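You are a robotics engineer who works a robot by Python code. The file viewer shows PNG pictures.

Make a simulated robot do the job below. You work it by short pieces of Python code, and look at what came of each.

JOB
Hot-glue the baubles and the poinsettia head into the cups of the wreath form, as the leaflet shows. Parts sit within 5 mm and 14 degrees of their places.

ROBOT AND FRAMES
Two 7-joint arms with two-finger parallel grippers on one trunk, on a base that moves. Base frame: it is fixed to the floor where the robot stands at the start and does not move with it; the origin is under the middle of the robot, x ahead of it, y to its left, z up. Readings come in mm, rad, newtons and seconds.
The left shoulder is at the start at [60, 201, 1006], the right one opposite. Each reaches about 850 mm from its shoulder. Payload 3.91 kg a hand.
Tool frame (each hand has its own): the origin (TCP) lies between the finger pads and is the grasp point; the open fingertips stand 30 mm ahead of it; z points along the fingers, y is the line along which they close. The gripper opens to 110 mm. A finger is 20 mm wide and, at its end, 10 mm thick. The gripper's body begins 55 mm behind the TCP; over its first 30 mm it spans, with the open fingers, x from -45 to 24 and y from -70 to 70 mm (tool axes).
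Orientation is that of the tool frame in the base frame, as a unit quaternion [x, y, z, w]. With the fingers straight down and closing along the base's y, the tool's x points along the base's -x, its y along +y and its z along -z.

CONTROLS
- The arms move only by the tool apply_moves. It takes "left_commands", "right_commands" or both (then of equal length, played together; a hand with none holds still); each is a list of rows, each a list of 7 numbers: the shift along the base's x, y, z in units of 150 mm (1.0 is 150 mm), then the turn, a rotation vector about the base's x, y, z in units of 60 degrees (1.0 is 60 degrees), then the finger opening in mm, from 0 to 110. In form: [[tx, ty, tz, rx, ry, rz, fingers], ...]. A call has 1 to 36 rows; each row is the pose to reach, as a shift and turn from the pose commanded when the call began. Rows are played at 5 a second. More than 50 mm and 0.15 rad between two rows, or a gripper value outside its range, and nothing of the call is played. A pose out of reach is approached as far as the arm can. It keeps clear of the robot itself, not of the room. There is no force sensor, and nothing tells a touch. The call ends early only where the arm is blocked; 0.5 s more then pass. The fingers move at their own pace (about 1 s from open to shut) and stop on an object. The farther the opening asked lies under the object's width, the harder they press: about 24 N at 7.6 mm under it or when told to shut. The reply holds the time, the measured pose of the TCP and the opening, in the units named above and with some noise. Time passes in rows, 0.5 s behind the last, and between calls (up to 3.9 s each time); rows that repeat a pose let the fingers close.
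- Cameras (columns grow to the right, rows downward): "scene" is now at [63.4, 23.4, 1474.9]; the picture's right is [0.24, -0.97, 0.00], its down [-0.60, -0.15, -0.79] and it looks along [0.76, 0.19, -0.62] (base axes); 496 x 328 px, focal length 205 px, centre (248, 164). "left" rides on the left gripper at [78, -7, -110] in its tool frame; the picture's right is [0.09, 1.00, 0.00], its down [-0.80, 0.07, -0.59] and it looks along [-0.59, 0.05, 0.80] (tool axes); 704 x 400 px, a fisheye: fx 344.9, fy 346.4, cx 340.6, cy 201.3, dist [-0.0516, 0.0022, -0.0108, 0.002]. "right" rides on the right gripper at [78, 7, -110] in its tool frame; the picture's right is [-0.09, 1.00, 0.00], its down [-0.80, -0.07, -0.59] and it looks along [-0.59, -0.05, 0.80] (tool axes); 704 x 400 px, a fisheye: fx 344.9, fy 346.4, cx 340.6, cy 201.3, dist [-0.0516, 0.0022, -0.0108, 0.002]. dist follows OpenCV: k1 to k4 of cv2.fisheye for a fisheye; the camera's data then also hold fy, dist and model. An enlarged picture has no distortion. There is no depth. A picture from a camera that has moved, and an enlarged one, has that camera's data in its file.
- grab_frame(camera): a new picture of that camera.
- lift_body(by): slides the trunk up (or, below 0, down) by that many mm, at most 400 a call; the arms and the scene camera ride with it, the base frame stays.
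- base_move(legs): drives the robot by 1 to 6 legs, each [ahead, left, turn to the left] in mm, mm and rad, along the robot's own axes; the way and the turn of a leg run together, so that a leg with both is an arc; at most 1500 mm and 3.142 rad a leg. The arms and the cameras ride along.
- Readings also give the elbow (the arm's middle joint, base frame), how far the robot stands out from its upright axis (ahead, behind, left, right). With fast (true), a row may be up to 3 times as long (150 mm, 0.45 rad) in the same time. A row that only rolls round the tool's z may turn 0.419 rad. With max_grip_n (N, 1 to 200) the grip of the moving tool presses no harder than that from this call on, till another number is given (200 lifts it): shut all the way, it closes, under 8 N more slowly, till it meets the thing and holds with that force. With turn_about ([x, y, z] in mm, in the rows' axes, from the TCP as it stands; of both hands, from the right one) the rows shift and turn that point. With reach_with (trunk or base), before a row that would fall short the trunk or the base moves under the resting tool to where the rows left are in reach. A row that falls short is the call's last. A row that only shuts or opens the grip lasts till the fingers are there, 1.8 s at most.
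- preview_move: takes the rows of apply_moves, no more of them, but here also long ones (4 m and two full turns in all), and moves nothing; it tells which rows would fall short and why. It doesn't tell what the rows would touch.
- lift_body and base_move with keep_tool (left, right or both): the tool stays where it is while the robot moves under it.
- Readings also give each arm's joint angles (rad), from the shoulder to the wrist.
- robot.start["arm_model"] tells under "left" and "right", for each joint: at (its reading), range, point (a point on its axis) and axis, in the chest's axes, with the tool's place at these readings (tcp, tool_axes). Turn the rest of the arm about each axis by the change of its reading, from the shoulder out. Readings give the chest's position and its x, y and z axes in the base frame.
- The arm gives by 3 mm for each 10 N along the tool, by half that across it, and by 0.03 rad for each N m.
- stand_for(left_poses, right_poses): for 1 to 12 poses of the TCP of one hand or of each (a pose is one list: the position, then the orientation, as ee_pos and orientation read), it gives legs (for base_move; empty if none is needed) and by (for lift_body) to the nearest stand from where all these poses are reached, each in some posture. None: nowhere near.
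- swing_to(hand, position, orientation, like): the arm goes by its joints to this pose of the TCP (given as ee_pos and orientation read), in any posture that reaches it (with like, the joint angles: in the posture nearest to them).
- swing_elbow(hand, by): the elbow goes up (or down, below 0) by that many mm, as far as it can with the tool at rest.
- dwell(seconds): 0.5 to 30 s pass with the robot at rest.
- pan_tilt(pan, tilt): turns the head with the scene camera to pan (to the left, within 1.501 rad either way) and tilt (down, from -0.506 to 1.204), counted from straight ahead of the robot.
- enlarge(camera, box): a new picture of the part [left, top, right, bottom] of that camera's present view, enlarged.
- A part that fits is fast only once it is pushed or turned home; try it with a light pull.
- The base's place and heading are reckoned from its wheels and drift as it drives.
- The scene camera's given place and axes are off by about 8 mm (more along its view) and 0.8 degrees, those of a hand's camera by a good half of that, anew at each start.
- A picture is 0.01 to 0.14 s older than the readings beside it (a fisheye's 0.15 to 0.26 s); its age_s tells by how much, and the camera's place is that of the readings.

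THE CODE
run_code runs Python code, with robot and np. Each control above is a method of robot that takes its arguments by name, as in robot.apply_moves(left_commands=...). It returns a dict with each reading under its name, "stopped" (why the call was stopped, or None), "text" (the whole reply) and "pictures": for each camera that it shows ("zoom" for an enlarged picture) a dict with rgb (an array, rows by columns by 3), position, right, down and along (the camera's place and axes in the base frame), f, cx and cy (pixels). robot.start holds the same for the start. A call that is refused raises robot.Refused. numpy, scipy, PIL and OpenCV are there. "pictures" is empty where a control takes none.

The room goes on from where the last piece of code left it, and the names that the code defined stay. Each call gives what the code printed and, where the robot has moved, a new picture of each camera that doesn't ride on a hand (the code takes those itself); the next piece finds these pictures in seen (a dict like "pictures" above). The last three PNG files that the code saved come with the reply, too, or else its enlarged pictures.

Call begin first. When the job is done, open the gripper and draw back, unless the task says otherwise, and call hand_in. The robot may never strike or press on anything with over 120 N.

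Request:
begin()

```text
The code runs in /workdir/runs/start0.
time_s: 0.0
left_ee_pos: [342.3, 463.6, 1102.6]
left_orientation: [0.001, 1.0, 0.0, 0.0]
left_grip_width: 109.8
left_joint angles: [0.506, 0.017, 0.038, 1.438, -0.312, 1.525, -0.48]
left_elbow: [66.7, 319.8, 1322.1]
right_ee_pos: [358.7, -114.8, 1123.7]
right_orientation: [0.0, 1.0, 0.0, -0.001]
right_grip_width: 110.2
right_joint angles: [-0.41, 0.143, 0.182, 1.621, -0.314, 1.58, 0.623]
right_elbow: [103.0, -299.2, 1322.7]
trunk travel left (down, up): [-450.0, 140.0]
robot x, y, heading: [1.3, -2.9, 0.002]
stands out: [411.0, 287.0, 534.0, 373.0]
chest position: [0.5, 0.4, 1004.7]
chest axes: [[1.0, 0.0, -0.0011], [0.0, 1.0, -0.0006], [0.0011, 0.0006, 1.0]]
head pan, tilt: [0.241, 0.665]
at 0 s; pictures: scene
```

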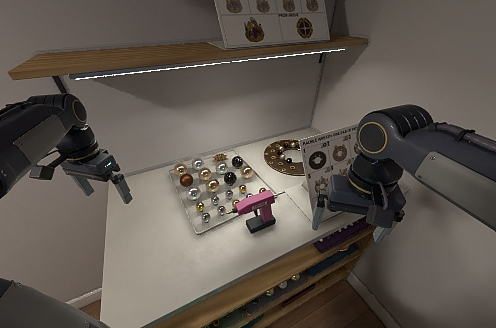

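```python
from PIL import Image
import json
print(robot.start.keys())
print(robot.start["text"])
print(robot.start["arm_model"])
def sv(p,name):
    Image.fromarray(p["rgb"]).save(name)
r=robot.enlarge(camera="scene",box=[160,130,320,240]); sv(r["pictures"]["zoom"],"a.png"); print(r["text"]); print(r["pictures"]["zoom"]["rgb"].shape)
r=robot.enlarge(camera="scene",box=[285,115,385,215]); sv(r["pictures"]["zoom"],"b.png")
r=robot.enlarge(camera="scene",box=[210,0,340,60]); sv(r["pictures"]["zoom"],"c.png")
```

```text
dict_keys(['stopped', 'text', 'time_s', 'left_ee_pos', 'left_orientation', 'left_grip_width', 'left_joint angles', 'left_elbow', 'right_ee_pos', 'right_orientation', 'right_grip_width', 'right_joint angles', 'right_elbow', 'trunk travel left (down, up)', 'robot x, y, heading', 'stands out', 'chest position', 'chest axes', 'head pan, tilt', 'pictures', 'arm_model'])
time_s: 0.0
left_ee_pos: [342.3, 463.6, 1102.6]
left_orientation: [0.001, 1.0, 0.0, 0.0]
left_grip_width: 109.8
left_joint angles: [0.506, 0.017, 0.038, 1.438, -0.312, 1.525, -0.48]
left_elbow: [66.7, 319.8, 1322.1]
right_ee_pos: [358.7, -114.8, 1123.7]
right_orientation: [0.0, 1.0, 0.0, -0.001]
right_grip_width: 110.2
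right_joint angles: [-0.41, 0.143, 0.182, 1.621, -0.314, 1.58, 0.623]
right_elbow: [103.0, -299.2, 1322.7]
trunk travel left (down, up): [-450.0, 140.0]
robot x, y, heading: [1.3, -2.9, 0.002]
stands out: [411.0, 287.0, 534.0, 373.0]
chest position: [0.5, 0.4, 1004.7]
chest axes: [[1.0, 0.0, -0.0011], [0.0, 1.0, -0.0006], [0.0011, 0.0006, 1.0]]
head pan, tilt: [0.241, 0.665]
{'left': {'at': [0.50597, 0.01693, 0.03752, 1.43885, -0.31189, 1.52489, -0.47962], 'range': [[-2.25147, 2.25147], [-1.46608, 2.05949], [-2.56563, 2.56563], [0.03491, 2.6529], [-2.86234, 2.86234], [-2.00713, 2.00713], [-3.00197, 3.00197]], 'point': [[59.0, 145.7, -150.8], [58.9, 200.8, 0.4], [60.3, 236.3, 95.4], [63.5, 319.1, 317.0], [152.0, 365.1, 312.5], [340.1, 462.9, 303.1], [340.1, 462.9, 233.1]], 'axis': [[-0.001, 0.3423, 0.9396], [-0.4844, 0.8218, -0.3], [-0.0137, -0.35, -0.9367], [-0.4512, 0.8381, -0.3065], [-0.8864, -0.4609, 0.0446], [-0.4613, 0.8872, 0.0001], [-0.001, -0.0006, 1.0]], 'slides': [False, False, False, False, False, False, False], 'tcp': [340.3, 463.0, 98.1], 'tool_axes': [[-1.0, 0.0001, -0.001], [0.0001, 1.0, 0.0006], [0.001, 0.0006, -1.0]]}, 'right': {'at': [-0.41068, 0.14347, 0.18204, 1.62228, -0.31416, 1.57987, 0.62256], 'range': [[-2.25147, 2.25147], [-1.46608, 2.05949], [-2.56563, 2.56563], [0.03491, 2.6529], [-2.86234, 2.86234], [-2.00713, 2.00713], [-3.00197, 3.00197]], 'point': [[59.0, -146.7, -151.0], [58.9, -202.0, 0.2], [72.1, -231.0, 96.4], [102.8, -298.8, 321.0], [183.9, -240.6, 322.1], [356.3, -116.8, 324.3], [356.4, -116.8, 254.3]], 'axis': [[0.001, 0.3435, -0.9392], [-0.3996, 0.8611, 0.3145], [0.1301, -0.2863, 0.9493], [-0.5573, 0.7708, 0.3088], [0.8123, 0.5831, 0.0104], [-0.5832, 0.8124, -0.0002], [0.0011, 0.0006, -1.0]], 'slides': [False, False, False, False,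 False, False, False], 'tcp': [356.5, -116.7, 119.3], 'tool_axes': [[-1.0, -0.0001, -0.0011], [-0.0001, 1.0, 0.0006], [0.0011, 0.0006, -1.0]]}}
2.98 times; it has an f, cx and cy of its own
(328, 496, 3)
at 0 s; pictures: a.png, b.png, c.png
```

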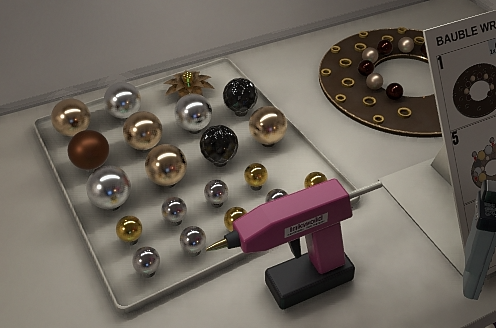

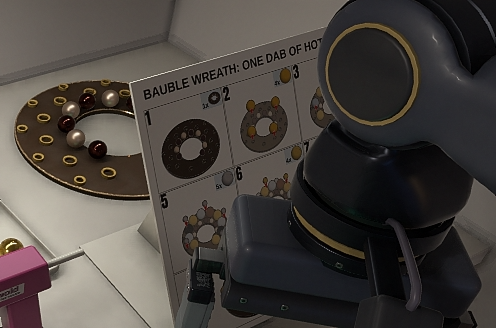

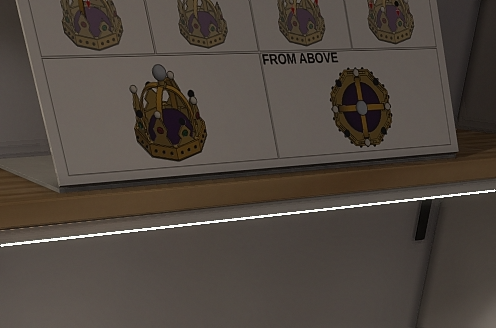

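```python
for c in ["left","right"]:
    r=robot.grab_frame(camera=c); p=r["pictures"][c]; sv(p,c+".png"); print(r["text"]); print({k:v for k,v in p.items() if k!="rgb"})
print({k:v for k,v in robot.start["pictures"]["scene"].items() if k!="rgb"})
```

```text
taken
{'position': array([ 265.4,  456. , 1213.1]), 'right': array([-8.800e-02,  9.961e-01, -7.000e-04]), 'down': array([0.8022, 0.0713, 0.5928]), 'along': array([ 0.5905,  0.0517, -0.8053]), 'f': 344.9, 'cx': 340.6, 'cy': 201.3, 'fy': 346.4, 'dist': array([-0.0516,  0.0022, -0.0108,  0.002 ]), 'model': 'fisheye', 'age_s': 0.185}
taken
{'position': array([ 281.3, -109.3, 1233.6]), 'right': array([ 8.660e-02,  9.962e-01, -8.000e-04]), 'down': array([ 0.8018, -0.0693,  0.5935]), 'along': array([ 0.5913, -0.0521, -0.8048]), 'f': 344.9, 'cx': 340.6, 'cy': 201.3, 'fy': 346.4, 'dist': array([-0.0516,  0.0022, -0.0108,  0.002 ]), 'model': 'fisheye', 'age_s': 0.2}
{'position': array([  63.4,   23.4, 1474.9]), 'right': array([ 2.383e-01, -9.712e-01,  3.000e-04]), 'down': array([-0.6004, -0.1475, -0.786 ]), 'along': array([ 0.7634,  0.1871, -0.6183]), 'f': 205.0, 'cx': 248.0, 'cy': 164.0, 'age_s': 0.053}
at 0 s; pictures: left.png, right.png
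```

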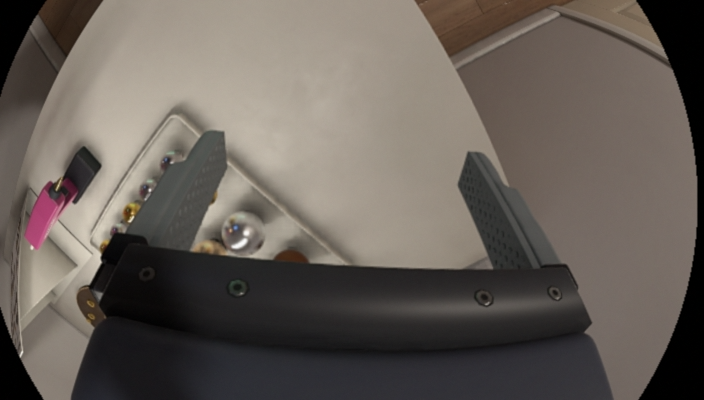

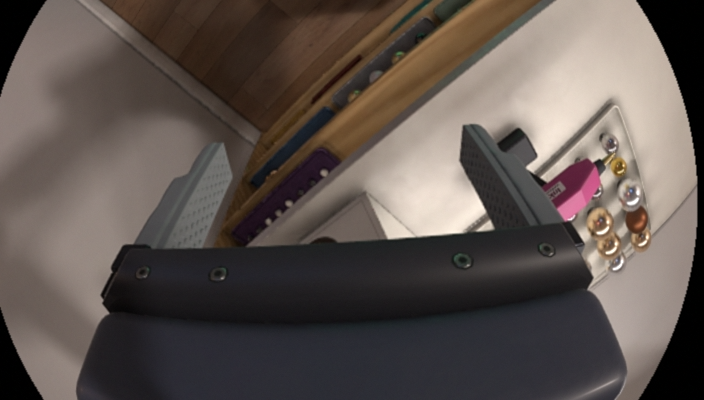

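```python
import cv2
from scipy.spatial.transform import Rotation as Rot
np.set_printoptions(precision=3,suppress=True,linewidth=150)
def ray(p,u,v):
    if p.get("model")=="fisheye":
        K=np.array([[p["f"],0,p["cx"]],[0,p["fy"],p["cy"]],[0,0,1.]])
        xd=(u-p["cx"])/p["f"]; yd=(v-p["cy"])/p["fy"]; td=np.hypot(xd,yd); k=p["dist"]
        t=td
        for _ in range(20):
            f=t*(1+k[0]*t**2+k[1]*t**4+k[2]*t**6+k[3]*t**8)-td
            df=1+3*k[0]*t**2+5*k[1]*t**4+7*k[2]*t**6+9*k[3]*t**8
            t-=f/df
        s=np.sin(t)/max(td,1e-9)
        d=np.array([xd*s,yd*s,np.cos(t)])
    else:
        d=np.array([(u-p["cx"])/p["f"],(v-p["cy"])/p.get("fy",p["f"]),1.])
    w=d[0]*np.array(p["right"])+d[1]*np.array(p["down"])+d[2]*np.array(p["along"])
    return np.array(p["position"],float),w/np.linalg.norm(w)
def proj(p,X):
    X=np.array(X,float); d=X-np.array(p["position"])
    x=d@np.array(p["right"]); y=d@np.array(p["down"]); z=d@np.array(p["along"])
    if p.get("model")=="fisheye":
        r=np.hypot(x,y); t=np.arctan2(r,z); k=p["dist"]
        td=t*(1+k[0]*t**2+k[1]*t**4+k[2]*t**6+k[3]*t**8)
        s=td/np.maximum(r,1e-9)
        return np.stack([p["cx"]+p["f"]*x*s,p["cy"]+p["fy"]*y*s],-1)
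    return np.stack([p["cx"]+p["f"]*x/z,p["cy"]+p.get("fy",p["f"])*y/z],-1)
def onz(p,u,v,z):
    o,d=ray(p,u,v); return o+d*(z-o[2])/d[2]
def tri(obs):
    A=np.zeros((3,3)); b=np.zeros(3); R=[]
    for p,u,v in obs:
        o,d=ray(p,u,v); M=np.eye(3)-np.outer(d,d); A+=M; b+=M@o; R.append((o,M))
    X=np.linalg.solve(A,b)
    return X,np.array([np.linalg.norm(M@(X-o)) for o,M in R])
def grab(c):
    return robot.grab_frame(camera=c)["pictures"][c]
def zoom(c,box):
    return robot.enlarge(camera=c,box=[int(b) for b in box])["pictures"]["zoom"]
S0=robot.start["pictures"]["scene"]; L0=grab("left"); R0=grab("right")
print(tri([(S0,197.5,235),(L0,174,114),(R0,615,102)]))
print("silver big",tri([(S0,160+108/2.98-3,130+187/2.98),(L0,243,232),(R0,629,193)]))
z=zoom("scene",[160,130,320,240]); print({k:v for k,v in z.items() if k!="rgb"})
print("silver big",tri([(z,108,187),(L0,243,232),(R0,629,193)]))
print("tray",tri([(z,122,308),(L0,174,114),(R0,615,102)]))
print("tip",tri([(z,206,249),(R0,614,156)]))
```

```text
(array([404.819, 277.278, 871.241]), array([4.3  , 3.977, 0.573]))
silver big (array([554.149, 359.024, 896.254]), array([3.192, 2.165, 2.085]))
{'position': array([  63.4,   23.4, 1474.9]), 'right': array([ 0.238, -0.971,  0.   ]), 'down': array([-0.6  , -0.147, -0.786]), 'along': array([ 0.763,  0.187, -0.618]), 'f': 611.4, 'cx': 271.9, 'cy': 101.4, 'age_s': 0.053}
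silver big (array([554.031, 359.276, 896.414]), array([3.587, 2.268, 2.401]))
tray (array([406.123, 277.47 , 872.681]), array([1.766, 2.232, 1.915]))
tip (array([430.21 , 181.475, 978.497]), array([2.176, 2.176]))
at 0 s; pictures: 009_zoom.png
```

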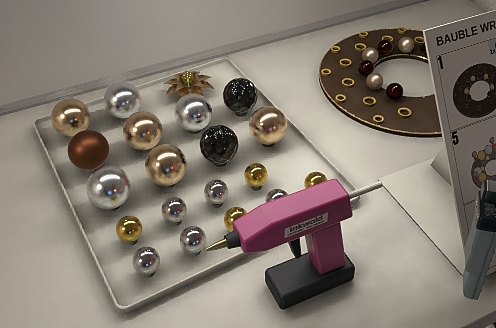

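```python
for n,(u,v) in dict(front1=(140,327),front2=(315,238),front3=(369,209),left1=(101,320),leftback=(108,178),back=(312,127),wreathc=(291,160),gun=(261,226),standL=(285,191),leafBL=(312,229)).items():
    print(n,onz(S0,u,v,860))
def topdown(p,z,x0,x1,y0,y1,s=1.0):
    xs=np.arange(x1,x0,-1/s); ys=np.arange(y1,y0,-1/s)
    X,Y=np.meshgrid(xs,ys,indexing="ij")
    uv=proj(p,np.stack([X,Y,np.full_like(X,z)],-1)).astype(np.float32)
    return cv2.remap(p["rgb"],uv[...,0],uv[...,1],cv2.INTER_CUBIC)
im=topdown(S0,860,100,1200,-500,800,0.6)
Image.fromarray(im).save("a.png")
```

```text
front1 [142.754 310.953 860.   ]
front2 [ 489.196 -101.744  860.   ]
front3 [ 663.991 -302.087  860.   ]
left1 [131.949 413.209 860.   ]
leftback [575.362 792.077 860.   ]
back [1284.777  -92.11   860.   ]
wreathc [904.922   9.39  860.   ]
gun [492.198  81.515 860.   ]
standL [683.041  16.911 860.   ]
leafBL [522.346 -92.057 860.   ]
at 0 s; pictures: a.png
```

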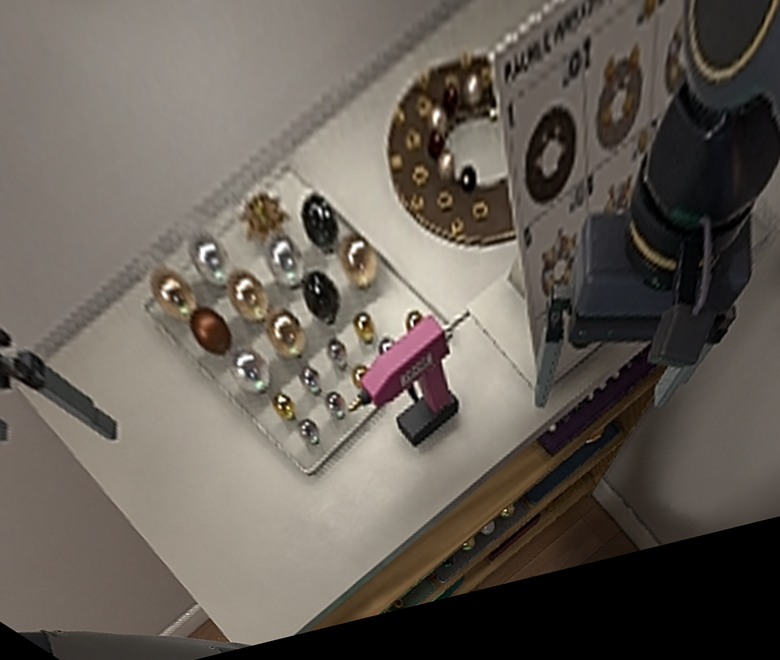

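```python
print(onz(S0,346,279,0),onz(S0,385,326,0),onz(S0,100,298,0),onz(S0,70,305,0))
r=robot.pan_tilt(pan=-0.7,tilt=0.8); S1=r["pictures"]["scene"]; sv(S1,"a.png")
r=robot.pan_tilt(pan=1.1,tilt=0.8); S2=r["pictures"]["scene"]; sv(S2,"b.png")
r=robot.pan_tilt(pan=0.2,tilt=1.2); S3=r["pictures"]["scene"]; print(r["text"])
```

```text
[ 816.124 -477.838    0.   ] [ 596.826 -665.123    0.   ] [ 322.486 1054.84     0.   ] [ 246.021 1205.349    0.   ]
Traceback (most recent call last):
  File "code5", line 3, in <module>
    r=robot.pan_tilt(pan=-0.7,tilt=0.8); S1=r["pictures"]["scene"]; sv(S1,"a.png")
                                            ~~~~~~~~~~~~~^^^^^^^^^
KeyError: 'scene'
at 2 s; pictures: scene
```

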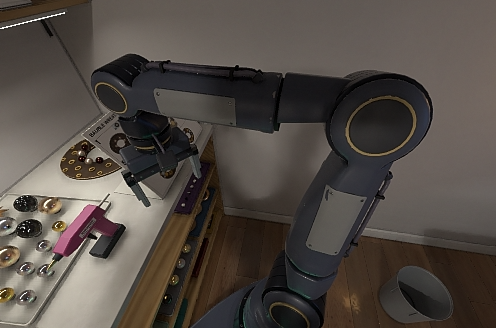

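```python
S1=seen["scene"]
print("wall",onz(S1,226,214,0),onz(S1,490,253,0),"bin",onz(S1,412,310,0))
r=robot.pan_tilt(pan=1.2,tilt=0.8); S2=grab("scene"); sv(S2,"b.png")
r=robot.pan_tilt(pan=0.2,tilt=1.2); print(r["text"])
```

```text
wall [ 807.853 -473.65     0.   ] [ -630.879 -1708.487     0.   ] bin [-412.988 -938.325    0.   ]
time_s: 5.6
left_ee_pos: [342.6, 464.0, 1102.8]
left_orientation: [0.001, 1.0, -0.001, 0.0]
left_grip_width: 109.8
left_joint angles: [0.506, 0.019, 0.037, 1.436, -0.312, 1.527, -0.48]
left_elbow: [65.4, 319.6, 1322.6]
right_ee_pos: [358.4, -115.1, 1123.6]
right_orientation: [0.0, 1.0, -0.001, -0.001]
right_grip_width: 110.2
right_joint angles: [-0.41, 0.143, 0.182, 1.623, -0.314, 1.581, 0.621]
right_elbow: [103.0, -299.2, 1322.7]
trunk travel left (down, up): [-450.0, 140.0]
robot x, y, heading: [1.3, -2.9, 0.002]
stands out: [411.0, 287.0, 535.0, 373.0]
chest position: [0.5, 0.4, 1004.7]
chest axes: [[1.0, 0.0, -0.0011], [0.0, 1.0, -0.0006], [0.0011, 0.0006, 1.0]]
head pan, tilt: [0.201, 1.199]
at 6 s; pictures: scene, b.png
```

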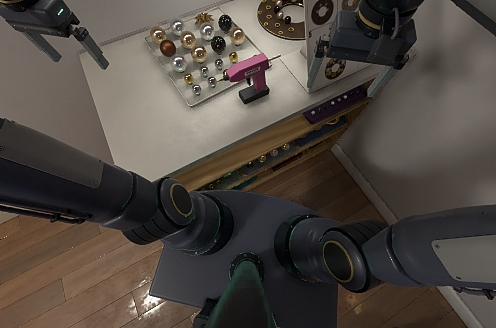

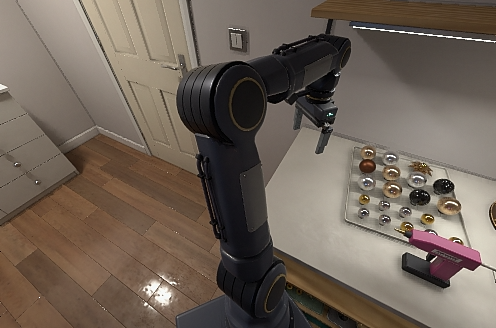

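```python
state={}
def upd(r):
    global state
    state=r
    if r.get("stopped"): print("STOPPED:",r["stopped"])
    return r
def pos(h): return np.array(state[h+"_ee_pos"],float)
def ori(h): return Rot.from_quat(state[h+"_orientation"])
upd(r)
rows=[[-100/150*t,-280/150*t,0,0,0,0,110] for t in np.linspace(0,1,9)[1:]]
r=upd(robot.apply_moves(right_commands=rows)); print(r["text"])
r=upd(robot.pan_tilt(pan=-0.2,tilt=0.62))
```

```text
time_s: 7.6
left_ee_pos: [342.3, 463.5, 1103.1]
left_orientation: [0.001, 1.0, 0.0, 0.0]
left_grip_width: 109.8
left_joint angles: [0.506, 0.017, 0.037, 1.438, -0.312, 1.527, -0.48]
left_elbow: [62.6, 319.6, 1323.5]
right_ee_pos: [258.1, -396.1, 1124.7]
right_orientation: [0.0, 1.0, 0.001, -0.001]
right_grip_width: 110.2
right_joint angles: [-0.087, -0.312, -0.295, 1.709, -0.433, 1.653, -0.251]
right_elbow: [-41.7, -318.8, 1305.9]
right joints allow a turn about the tool's z of: [3.491, -3.142]
trunk travel left (down, up): [-450.0, 140.0]
robot x, y, heading: [1.3, -2.9, 0.002]
stands out: [393.0, 287.0, 534.0, 467.0]
chest position: [0.1, -0.1, 1004.7]
chest axes: [[1.0, 0.0, -0.0007], [0.0, 1.0, -0.0001], [0.0007, 0.0001, 1.0]]
head pan, tilt: [0.201, 1.199]
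at 9 s; pictures: scene
```

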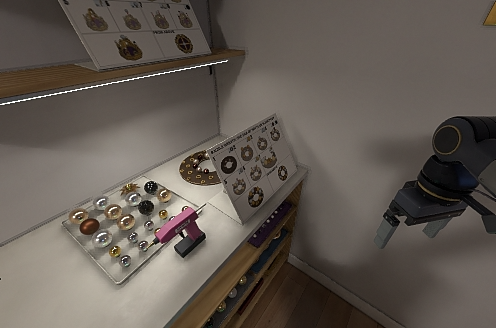

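```python
S4=seen["scene"]
z=zoom("scene",[170,108,350,228]); 
Image.fromarray(z["rgb"]).resize((992,656),Image.LANCZOS).save("a.png")
z=zoom("scene",[205,110,290,166]); Image.fromarray(z["rgb"]).resize((992,656),Image.LANCZOS).save("b.png")
z=zoom("scene",[220,160,305,216]); Image.fromarray(z["rgb"]).resize((992,656),Image.LANCZOS).save("c.png")
```

```text
at 9 s; pictures: a.png, b.png, c.png
```

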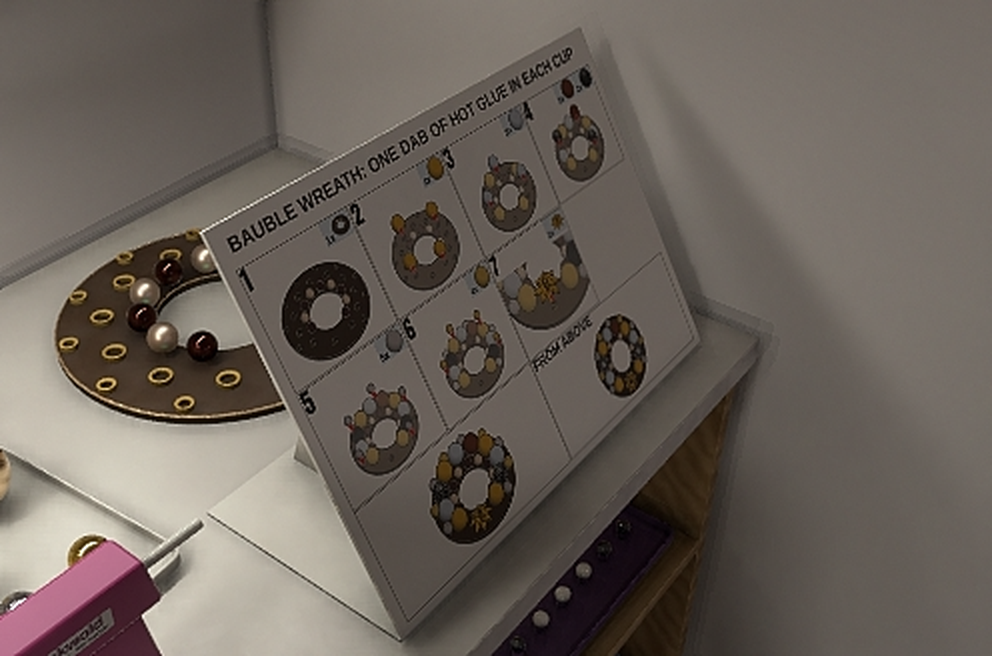

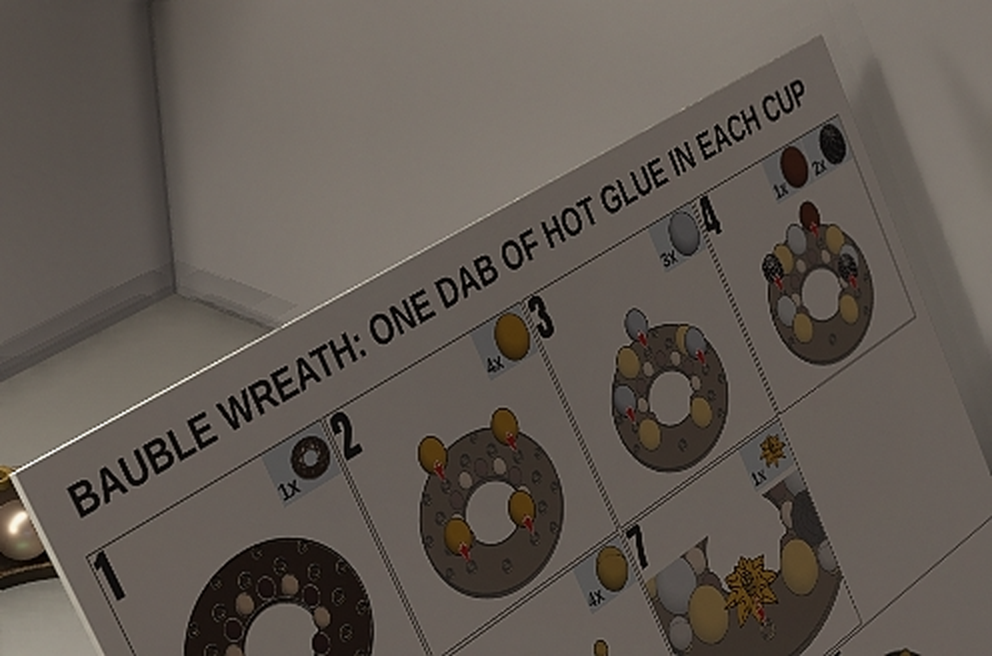

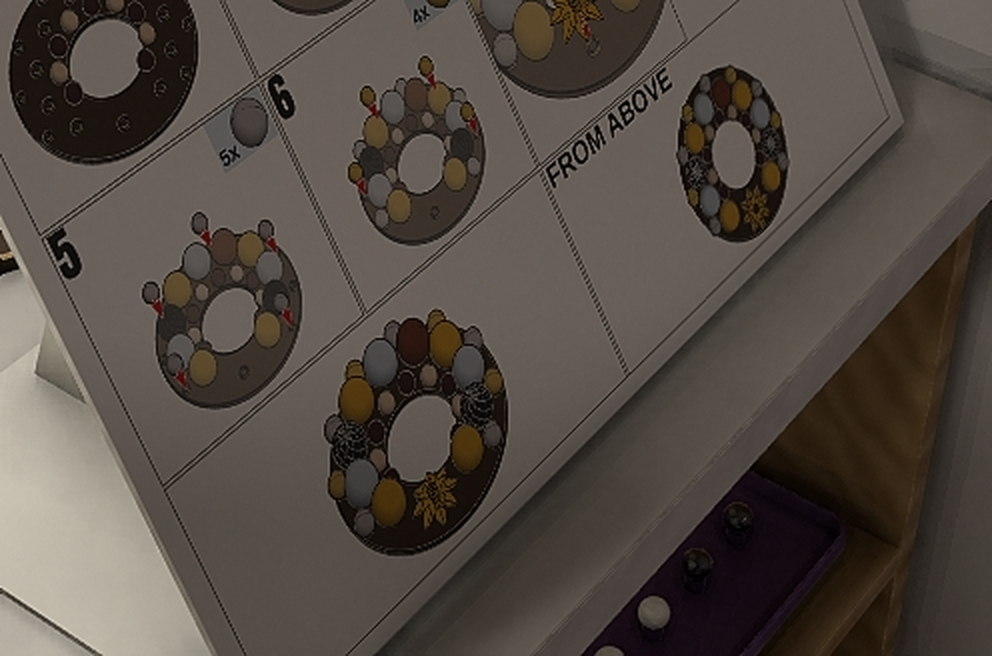

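```python
import time
TH=np.radians(40.3)
def ab(X): 
    X=np.array(X,float); return np.array([X[0]*np.cos(TH)+X[1]*np.sin(TH),-X[0]*np.sin(TH)+X[1]*np.cos(TH),X[2]])
def onplane(p,u,v,n,c):
    o,d=ray(p,u,v); n=np.array(n,float); return o+d*(c-o@n)/(d@n)
nA=[np.cos(TH),np.sin(TH),0]; nB=[-np.sin(TH),np.cos(TH),0]
print("front",ab(onz(S4,160,327,860)),ab(onz(S4,307,173,860)))
print("corner",ab(onz(S4,220,134,860)))
print("shelf front right on right wall",ab(onplane(S4,245,52,nB,-880)), ab(onplane(S4,214,50,nB,-880)))
print("leaflet bottom",ab(onz(S4,243,225,860)),ab(onz(S4,298,170,860)),"foot",ab(onz(S4,208,202,860)))
print("leaflet TL",ab(onplane(S4,207,150,nB,-408)))
print("leaflet TR",ab(onplane(S4,276,113,nB,-790)))
print("shelf S0", ab(onplane(S0,9,73,nB,235)), ab(onplane(S0,368,39,nB,-880)))
```

```text
front [317.122 -62.356 860.   ] [ 299.48  -857.378  860.   ]
corner [ 925.685 -890.267  860.   ]
shelf front right on right wall [ 702.359 -880.    1351.417] [ 904.479 -880.    1345.255]
leaflet bottom [ 349.783 -424.318  860.   ] [ 345.335 -852.185  860.   ] foot [ 536.324 -424.203  860.   ]
leaflet TL [ 476.989 -408.    1141.875]
leaflet TR [ 462.037 -790.    1147.754]
shelf S0 [ 729.265  235.    1352.674] [ 703.656 -880.    1360.835]
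at 9 s; pictures: none, as the robot has not moved
```

```python
def big(p,name,s=2,g=1.0):
    a=p["rgb"].astype(float)/255; a=(np.clip(a,0,1)**g*255).astype(np.uint8)
    im=Image.fromarray(a); im.resize((int(im.width*s),int(im.height*s)),Image.LANCZOS).save(name)
r=upd(robot.pan_tilt(pan=0.2,tilt=0.8))
S5=grab("scene")
def zoom_at(c,X,w,P=None):
    P=P or grab(c); u,v=proj(P,X); H,W=P["rgb"].shape[:2]; h=w*H/W
    l=int(round(np.clip(u-w/2,0,W-w))); t=int(round(np.clip(v-h/2,0,H-h)))
    return zoom(c,[l,t,l+w,t+int(round(h))])
G1=zoom_at("scene",[490,90,930],90,S5); big(G1,"a.png",2,0.7)
W1=zoom_at("scene",[905,9,870],83,S5); big(W1,"b.png",2,0.7)
T1=zoom_at("scene",[640,260,880],130,S5); big(T1,"c.png",2,0.8)
```

```text
at 10 s; pictures: scene, a.png, b.png, c.png
```

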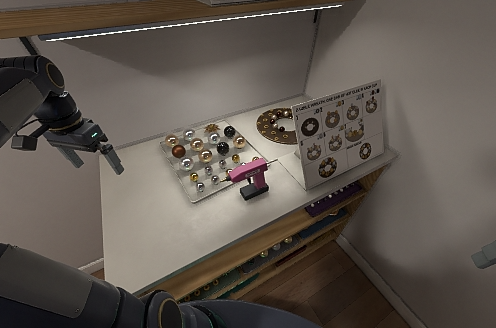

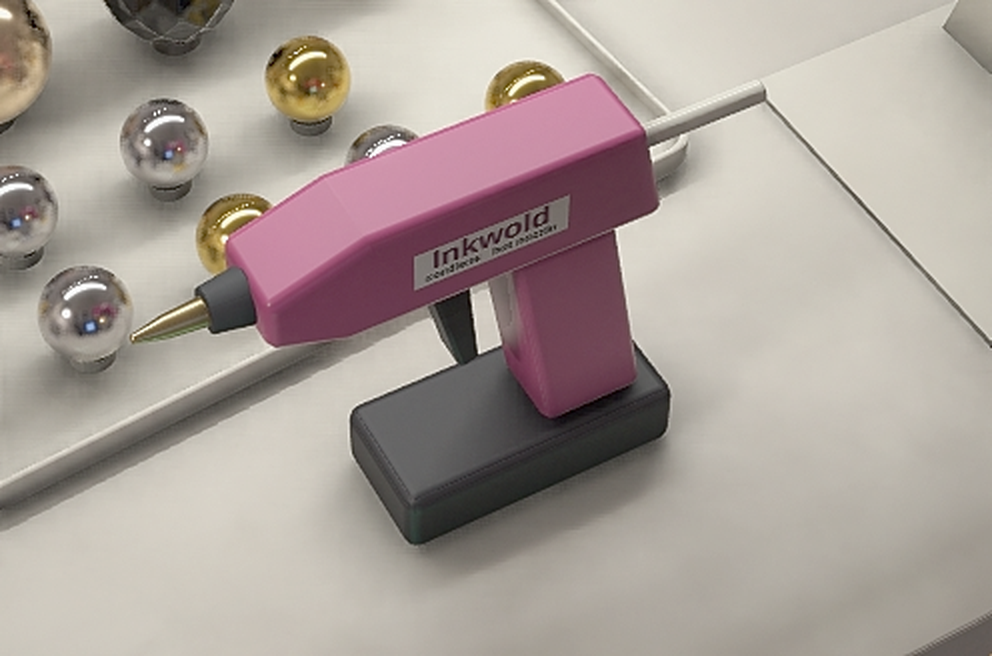

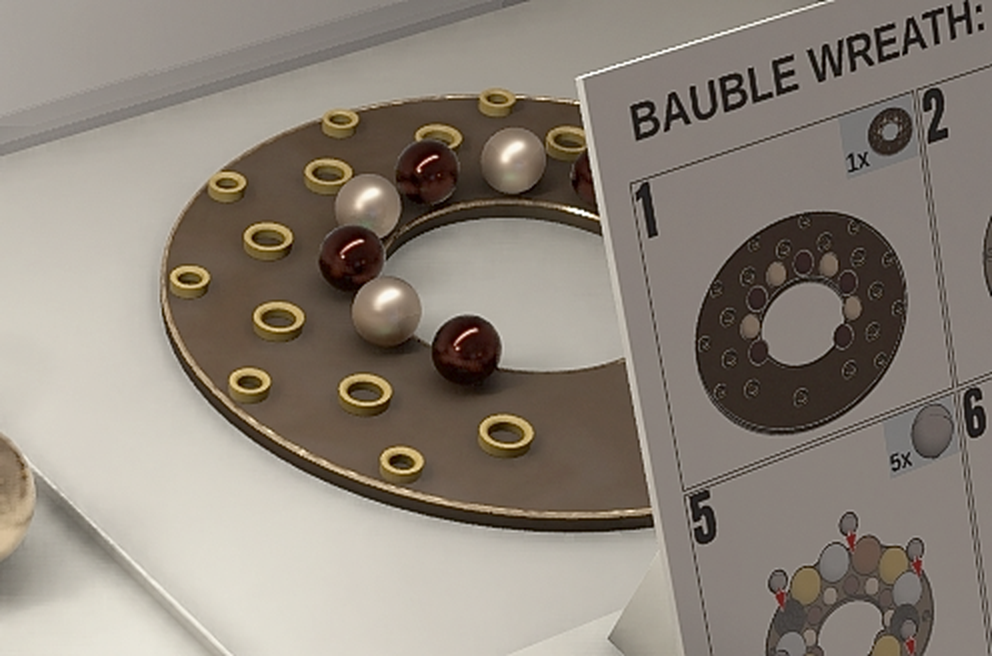

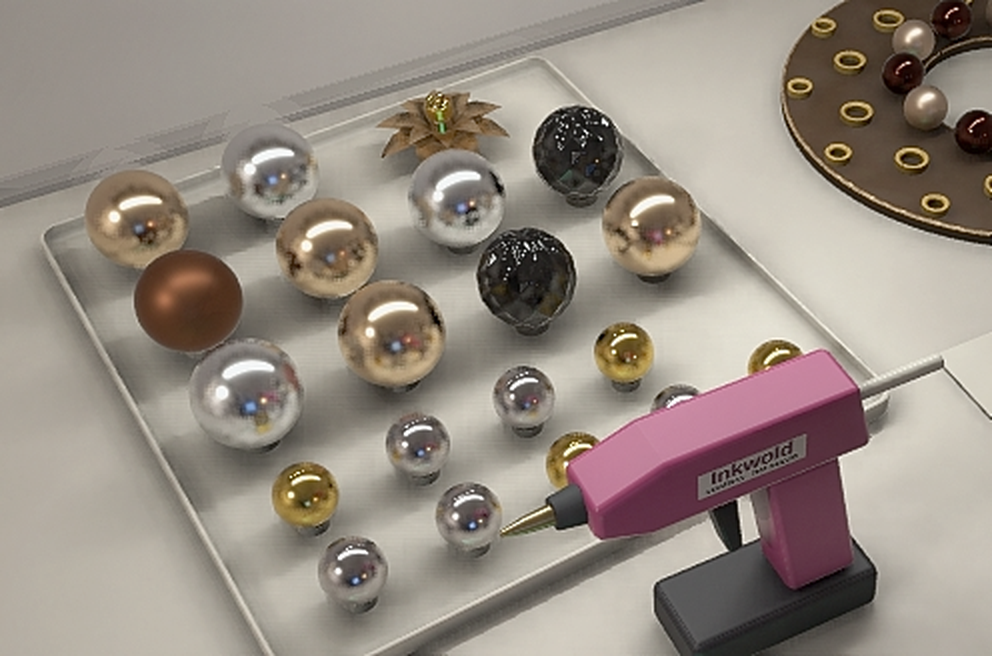

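```python
R1=grab("right"); big(R1,"a.png",1.5,0.6)
r=upd(robot.pan_tilt(pan=0.0,tilt=1.2)); S6=grab("scene"); big(S6,"b.png",2,0.6)
AM=robot.start["arm_model"]
def fk_all(h,q):
    m=AM[h]; T=np.eye(4); pts=[]; axs=[]
    for i in range(7):
        p=np.array(m["point"][i]); a=np.array(m["axis"][i]); a=a/np.linalg.norm(a)
        pts.append(T[:3,:3]@p+T[:3,3]); axs.append(T[:3,:3]@a)
        th=q[i]-m["at"][i]; K=np.array([[0,-a[2],a[1]],[a[2],0,-a[0]],[-a[1],a[0],0]])
        R=np.eye(3)+np.sin(th)*K+(1-np.cos(th))*K@K
        M=np.eye(4); M[:3,:3]=R; M[:3,3]=p-R@p; T=T@M
    tcp=T[:3,:3]@np.array(m["tcp"])+T[:3,3]
    Rt=T[:3,:3]@np.array(m["tool_axes"]).T
    return tcp,Rt,np.array(pts),np.array(axs)
t,Rt,pts,_=fk_all("right",state["right_joint angles"]); C=np.array(state["chest axes"]).T
print(C@t+state["chest position"],state["right_ee_pos"],Rt)
for h in ["left"]:
    t,Rt,pts,axs=fk_all(h,np.zeros(7)); print(pts,axs,t,Rt)
```

```text
[ 257.002 -396.819 1124.24 ] [259.4, -395.4, 1124.5] [[-1.    -0.001 -0.   ]
 [-0.001  1.    -0.001]
 [ 0.    -0.001 -1.   ]]
[[  59.     145.7   -150.8  ]
 [  58.9    200.77     0.411]
 [  58.801  235.493   95.708]
 [  58.507  316.509  317.989]
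 [  58.438  350.687  411.799]
 [  58.122  423.328  611.193]
 [  58.129  447.284  676.967]] [[-0.001  0.342  0.94 ]
 [ 0.     0.94  -0.342]
 [ 0.001 -0.342 -0.94 ]
 [ 0.     0.94  -0.342]
 [ 0.001 -0.342 -0.94 ]
 [ 0.     0.94  -0.342]
 [ 0.001 -0.342 -0.94 ]] [ 57.921 493.51  803.806] [[ 1.     0.    -0.001]
 [ 0.     0.94   0.342]
 [ 0.001 -0.342  0.94 ]]
at 11 s; pictures: scene, a.png, b.png
```

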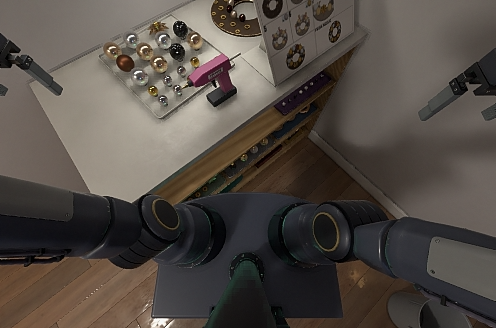

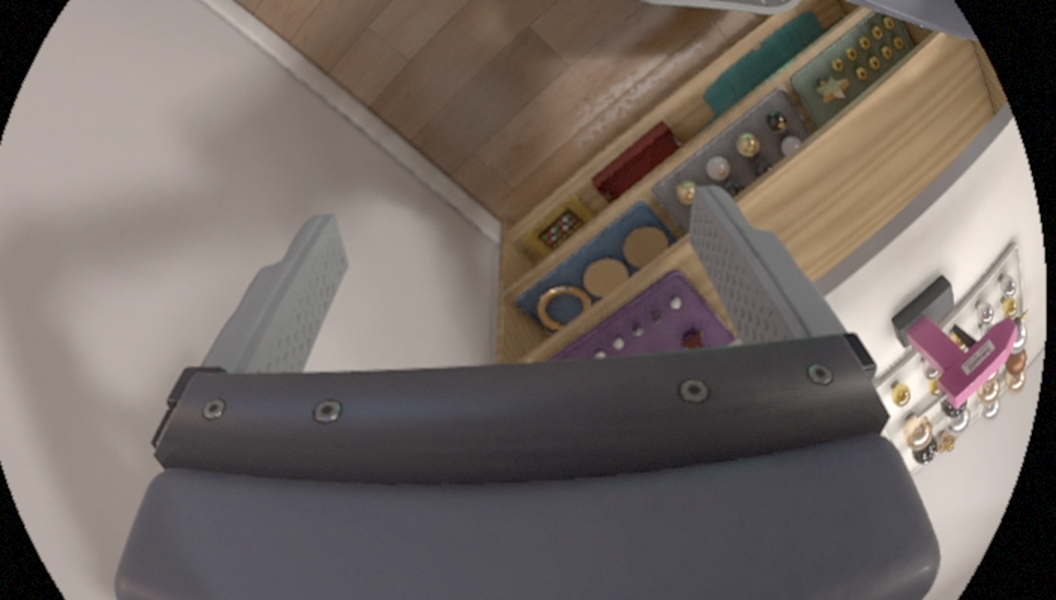

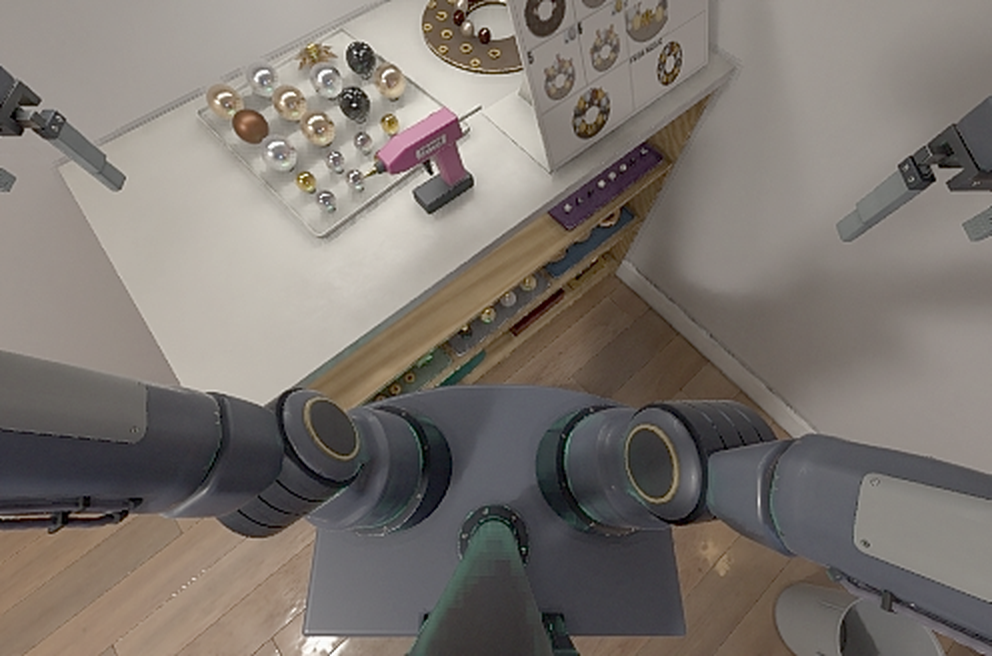

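```python
cmd={"left":[np.array([342.3,463.6,1102.6]),Rot.from_quat([0,1,0,0]),110.],"right":[np.array([258.7,-395.5,1124.]),Rot.from_quat([0,1,0,0]),110.]}
def mkrows(p0,R0,wps,g0,step=40,rstep=0.14):
    # wps: list of (pos,Rot,grip,[nrows]); relative rows from p0,R0
    rows=[]; pa,Ra=np.array(p0,float),R0
    for w in wps:
        pb=np.array(w[0],float) if w[0] is not None else pa; Rb=w[1] if w[1] is not None else Ra; g=w[2] if len(w)>2 and w[2] is not None else g0
        rv=(Rb*Ra.inv()).as_rotvec()
        n=max(1,int(np.ceil(np.linalg.norm(pb-pa)/step)),int(np.ceil(np.linalg.norm(rv)/rstep)))
        if len(w)>3: n=max(n,w[3])
        for i in range(1,n+1):
            t=i/n; p=pa+(pb-pa)*t; R=Rot.from_rotvec(rv*t)*Ra
            rows.append(list((p-p0)/150)+list((R*R0.inv()).as_rotvec()/(np.pi/3))+[float(g)])
        pa,Ra,g0=pb,Rb,g
    return rows,pa,Ra,g0
Rz=lambda d: Rot.from_euler("z",d,degrees=True)
DOWN=Rot.from_quat([0,1,0,0])
rows,*_=mkrows(pos("right"),ori("right"),[(None,Rz(125)*DOWN)],110)
r=upd(robot.apply_moves(right_commands=rows)); print(r["text"])
R2=grab("right"); big(R2,"a.png",1.5,0.6)
```

```text
time_s: 15.1
left_ee_pos: [342.4, 463.4, 1103.2]
left_orientation: [0.001, 1.0, 0.0, 0.0]
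left_grip_width: 109.8
left_joint angles: [0.506, 0.017, 0.037, 1.438, -0.312, 1.527, -0.48]
left_elbow: [66.3, 318.1, 1323.7]
right_ee_pos: [259.4, -396.2, 1124.6]
right_orientation: [0.887, -0.462, -0.001, 0.001]
right_grip_width: 110.2
right_joint angles: [-0.572, -0.391, -0.574, 1.712, -0.569, 1.747, -2.25]
right_elbow: [-49.3, -373.9, 1276.1]
right joints allow a turn about the tool's z of: [5.585, -1.047]
trunk travel left (down, up): [-450.0, 140.0]
robot x, y, heading: [1.3, -2.9, 0.002]
stands out: [393.0, 287.0, 534.0, 490.0]
chest position: [1.1, -0.1, 1006.5]
chest axes: [[1.0, 0.0, -0.0006], [0.0, 1.0, 0.0], [0.0006, 0.0, 1.0]]
head pan, tilt: [0.0, 1.199]
at 15 s; pictures: scene, a.png
```

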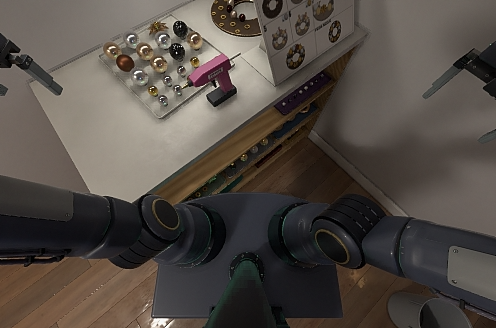

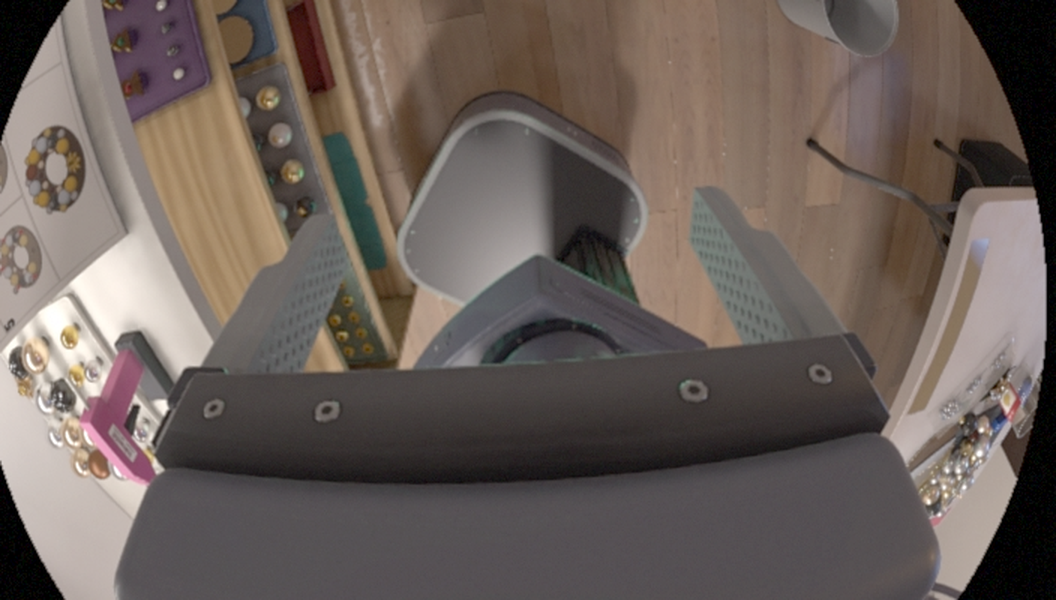

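```python
out=[(500,113),(470,122),(440,160),(412,205),(399,240),(405,270),(440,296),(560,138),(625,178),(646,205),(640,240)]
for z in [150,200,250,300]:
    print(z,[tuple(onz(R2,u/1.5,v/1.5,z)[:2].round()) for u,v in out])
print("bottom",[tuple(onz(R2,u/1.5,v/1.5,30)[:2].round()) for u,v in [(500,92),(470,102),(560,115),(615,150)]])
print("cab floor",[ab(onz(R2,u/1.5,v/1.5,z)) for u,v in [(385,240),(335,60)] for z in (0,80)])
for z in [750,800,830]: print("deck",z,[onz(R2,u/1.5,v/1.5,z) for u,v in [(540,256),(705,345),(415,365)]], [onz(S6,u/2,v/2,z) for u,v in [(495,385),(683,634),(305,634)]])
print(tri([(R2,705/1.5,345/1.5),(S6,683/2,634/2)]))
print("rear table",[ab(onz(R2,u/1.5,v/1.5,760)) for u,v in [(965,195),(890,410)]], "leg",ab(onz(R2,810/1.5,143/1.5,0)),"bin",ab(onz(R2,825/1.5,15/1.5,0)))
```

```text
150 [(np.float64(167.0), np.float64(-191.0)), (np.float64(213.0), np.float64(-142.0)), (np.float64(231.0), np.float64(-31.0)), (np.float64(240.0), np.float64(102.0)), (np.float64(229.0), np.float64(204.0)), (np.float64(181.0), np.float64(278.0)), (np.float64(68.0), np.float64(307.0)), (np.float64(25.0), np.float64(-207.0)), (np.float64(-155.0), np.float64(-203.0)), (np.float64(-239.0), np.float64(-174.0)), (np.float64(-284.0), np.float64(-89.0))]
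200 [(np.float64(173.0), np.float64(-204.0)), (np.float64(217.0), np.float64(-157.0)), (np.float64(234.0), np.float64(-51.0)), (np.float64(242.0), np.float64(76.0)), (np.float64(232.0), np.float64(173.0)), (np.float64(187.0), np.float64(243.0)), (np.float64(79.0), np.float64(271.0)), (np.float64(38.0), np.float64(-219.0)), (np.float64(-134.0), np.float64(-215.0)), (np.float64(-214.0), np.float64(-187.0)), (np.float64(-258.0), np.float64(-106.0))]
250 [(np.float64(179.0), np.float64(-217.0)), (np.float64(221.0), np.float64(-172.0)), (np.float64(237.0), np.float64(-71.0)), (np.float64(245.0), np.float64(50.0)), (np.float64(236.0), np.float64(143.0)), (np.float64(192.0), np.float64(209.0)), (np.float64(89.0), np.float64(236.0)), (np.float64(50.0), np.float64(-231.0)), (np.float64(-113.0), np.float64(-228.0)), (np.float64(-190.0), np.float64(-201.0)), (np.float64(-231.0), np.float64(-124.0))]
300 [(np.float64(185.0), np.float64(-229.0)), (np.float64(225.0), np.float64(-187.0)), (np.float64(240.0), np.float64(-91.0)), (np.float64(248.0), np.float64(24.0)), (np.float64(239.0), np.float64(112.0)), (np.float64(197.0), np.float64(175.0)), (np.float64(100.0), np.float64(200.0)), (np.float64(63.0), np.float64(-242.0)), (np.float64(-92.0), np.float64(-240.0)), (np.float64(-165.0), np.float64(-214.0)), (np.float64(-204.0), np.float64(-141.0))]
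bottom [(np.float64(178.0), np.float64(-208.0)), (np.float64(228.0), np.float64(-151.0)), (np.float64(26.0), np.float64(-229.0)), (np.float64(-139.0), np.float64(-224.0))]
cab floor [array([399.271,  75.907,   0.   ]), array([368.659,  35.489,  80.   ]), array([ 380.632, -448.554,    0.   ]), array([ 351.23 , -454.939,   80.   ])]
deck 750 [array([ 123.242, -223.44 ,  750.   ]), array([-137.796, -218.952,  750.   ]), array([178.21 ,  -3.334, 750.   ])] [array([192.526,   1.857, 750.   ]), array([-158.399, -258.965,  750.   ]), array([-158.594,  264.546,  750.   ])]
deck 800 [array([ 141.392, -248.353,  800.   ]), array([ -92.612, -244.33 ,  800.   ]), array([190.668, -51.042, 800.   ])] [array([180.676,   1.735, 800.   ]), array([-144.551, -239.987,  800.   ]), array([-144.732,  245.188,  800.   ])]
deck 830 [array([ 152.282, -263.301,  830.   ]), array([ -65.502, -259.557,  830.   ]), array([198.142, -79.666, 830.   ])] [array([173.566,   1.662, 830.   ]), array([-136.243, -228.6  ,  830.   ]), array([-136.415,  233.574,  830.   ])]
(array([-135.955, -237.238,  774.507]), array([18.232, 18.232]))
rear table [array([-683.277, -267.998,  760.   ]), array([-667.463,  180.306,  760.   ])] leg [-839.124  -37.652    0.   ] bin [-896.74  -418.422    0.   ]
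at 15 s; pictures: none, as the robot has not moved
```

```python
rl,*_=mkrows(pos("left"),ori("left"),[([300,330,1110],None,110,16)],110)
rr,*_=mkrows(pos("right"),ori("right"),[([260,-330,1124],DOWN,110,16)],110)
print(len(rl),len(rr))
r=upd(robot.apply_moves(left_commands=rl,right_commands=rr))
r=upd(robot.lift_body(by=130))
r=upd(robot.base_move(legs=[[0,0,float(TH)],[0,-300,0]])); print(r["text"])
r=upd(robot.pan_tilt(pan=-0.3,tilt=0.9))
```

```text
16 16
time_s: 25.2
left_ee_pos: [204.9, 221.2, 1239.0]
left_orientation: [-0.348, 0.937, -0.001, 0.0]
left_grip_width: 109.8
left_joint angles: [0.361, -0.222, 0.234, 1.772, -0.295, 1.541, -0.131]
left_elbow: [-5.2, -8.7, 1456.0]
right_ee_pos: [608.2, -305.7, 1255.3]
right_orientation: [-0.348, 0.938, -0.001, 0.003]
right_grip_width: 110.2
right_joint angles: [-0.129, -0.344, -0.113, 1.817, -0.396, 1.663, -0.014]
right_elbow: [369.7, -502.4, 1426.7]
trunk travel left (down, up): [-579.0, 11.0]
robot x, y, heading: [194.2, -223.1, 0.711]
stands out: [345.0, 287.0, 400.0, 401.0]
chest position: [195.6, -222.9, 1134.7]
chest axes: [[0.7566, 0.6538, -0.0004], [-0.6538, 0.7566, 0.0004], [0.0006, 0.0, 1.0]]
head pan, tilt: [0.0, 1.199]
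at 26 s; pictures: scene
```

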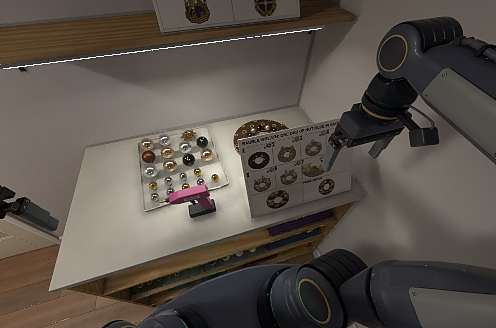

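```python
RT=Rz(np.degrees(TH))
def W(a,b,z): return RT.apply([a,b,z])
print(ab(pos("right")),ab(pos("left")))
rr,*_=mkrows(pos("right"),ori("right"),[(W(215,-690,1290),None)],110)
r=upd(robot.apply_moves(right_commands=rr)); print(ab(state["right_elbow"]),state["stands out"])
r=upd(robot.pan_tilt(pan=-0.65,tilt=0.95))
S7=grab("scene"); big(S7,"a.png",2,0.7)
```

```text
[ 266.528 -623.584 1254.5  ] [ 299.359   36.815 1238.9  ]
[ -79.945 -613.756 1419.8  ] [345.0, 287.0, 400.0, 467.0]
at 29 s; pictures: scene, a.png
```

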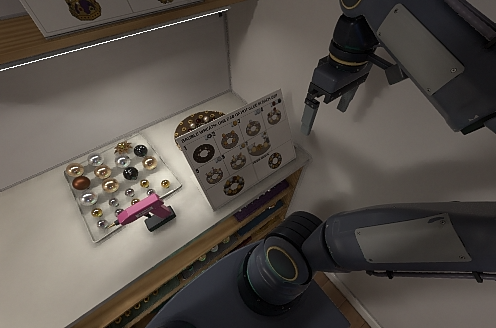

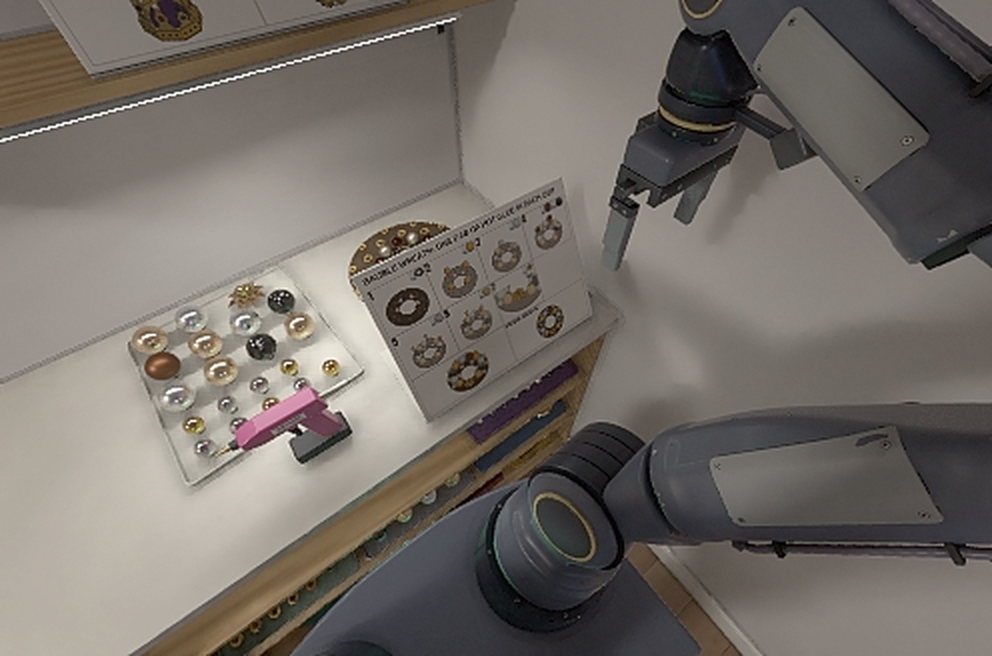

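```python
cs={"TL":((351/2,277/2),(207,150)),"TR":((559/2,178/2),(276,113)),"BL":((428/2,421/2),(243,225)),"BR":((593/2,316/2),(298,170))}
LC={}
for k,(a,b) in cs.items():
    X,e=tri([(S7,*a),(S4,*b)]); LC[k]=X; print(k,ab(X),e)
tiles=[]
for l in range(170,300,70):
    for t in range(85,215,45):
        tiles.append((zoom("scene",[l,t,l+83,t+55]),(l,t)))
src=np.float32([[0,0],[1680,0],[0,1188],[1680,1188]]); dst=np.float32([cs[k][0] for k in ["TL","TR","BL","BR"]])
H=cv2.getPerspectiveTransform(src,dst)
U,V=np.meshgrid(np.arange(1680),np.arange(1188)); q=np.stack([U,V,np.ones_like(U)],-1)@H.T; u=q[...,0]/q[...,2]; v=q[...,1]/q[...,2]
acc=np.zeros((1188,1680,3)); ws=np.zeros((1188,1680))
for z,(l,t) in tiles:
    uu=((u-S7["cx"])/S7["f"]*z["f"]+z["cx"]).astype(np.float32); vv=((v-S7["cy"])/S7["f"]*z["f"]+z["cy"]).astype(np.float32)
    w=np.clip(np.minimum(np.minimum(uu,495-uu),np.minimum(vv,327-vv)),0,30)
    acc+=cv2.remap(z["rgb"],uu,vv,cv2.INTER_CUBIC)*w[...,None]; ws+=w
LF=acc/np.maximum(ws,1e-6)[...,None]; LF=np.clip(LF/np.percentile(LF,90)*230,0,255).astype(np.uint8)
Image.fromarray(LF).save("a.png")
```

```text
TL [ 493.02  -418.929 1132.507] [2.418 2.418]
TR [ 483.857 -819.705 1137.1  ] [5.272 5.272]
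BL [ 351.987 -423.308  862.299] [3.029 3.029]
BR [ 339.283 -829.695  878.22 ] [2.72 2.72]
at 29 s; pictures: a.png
```

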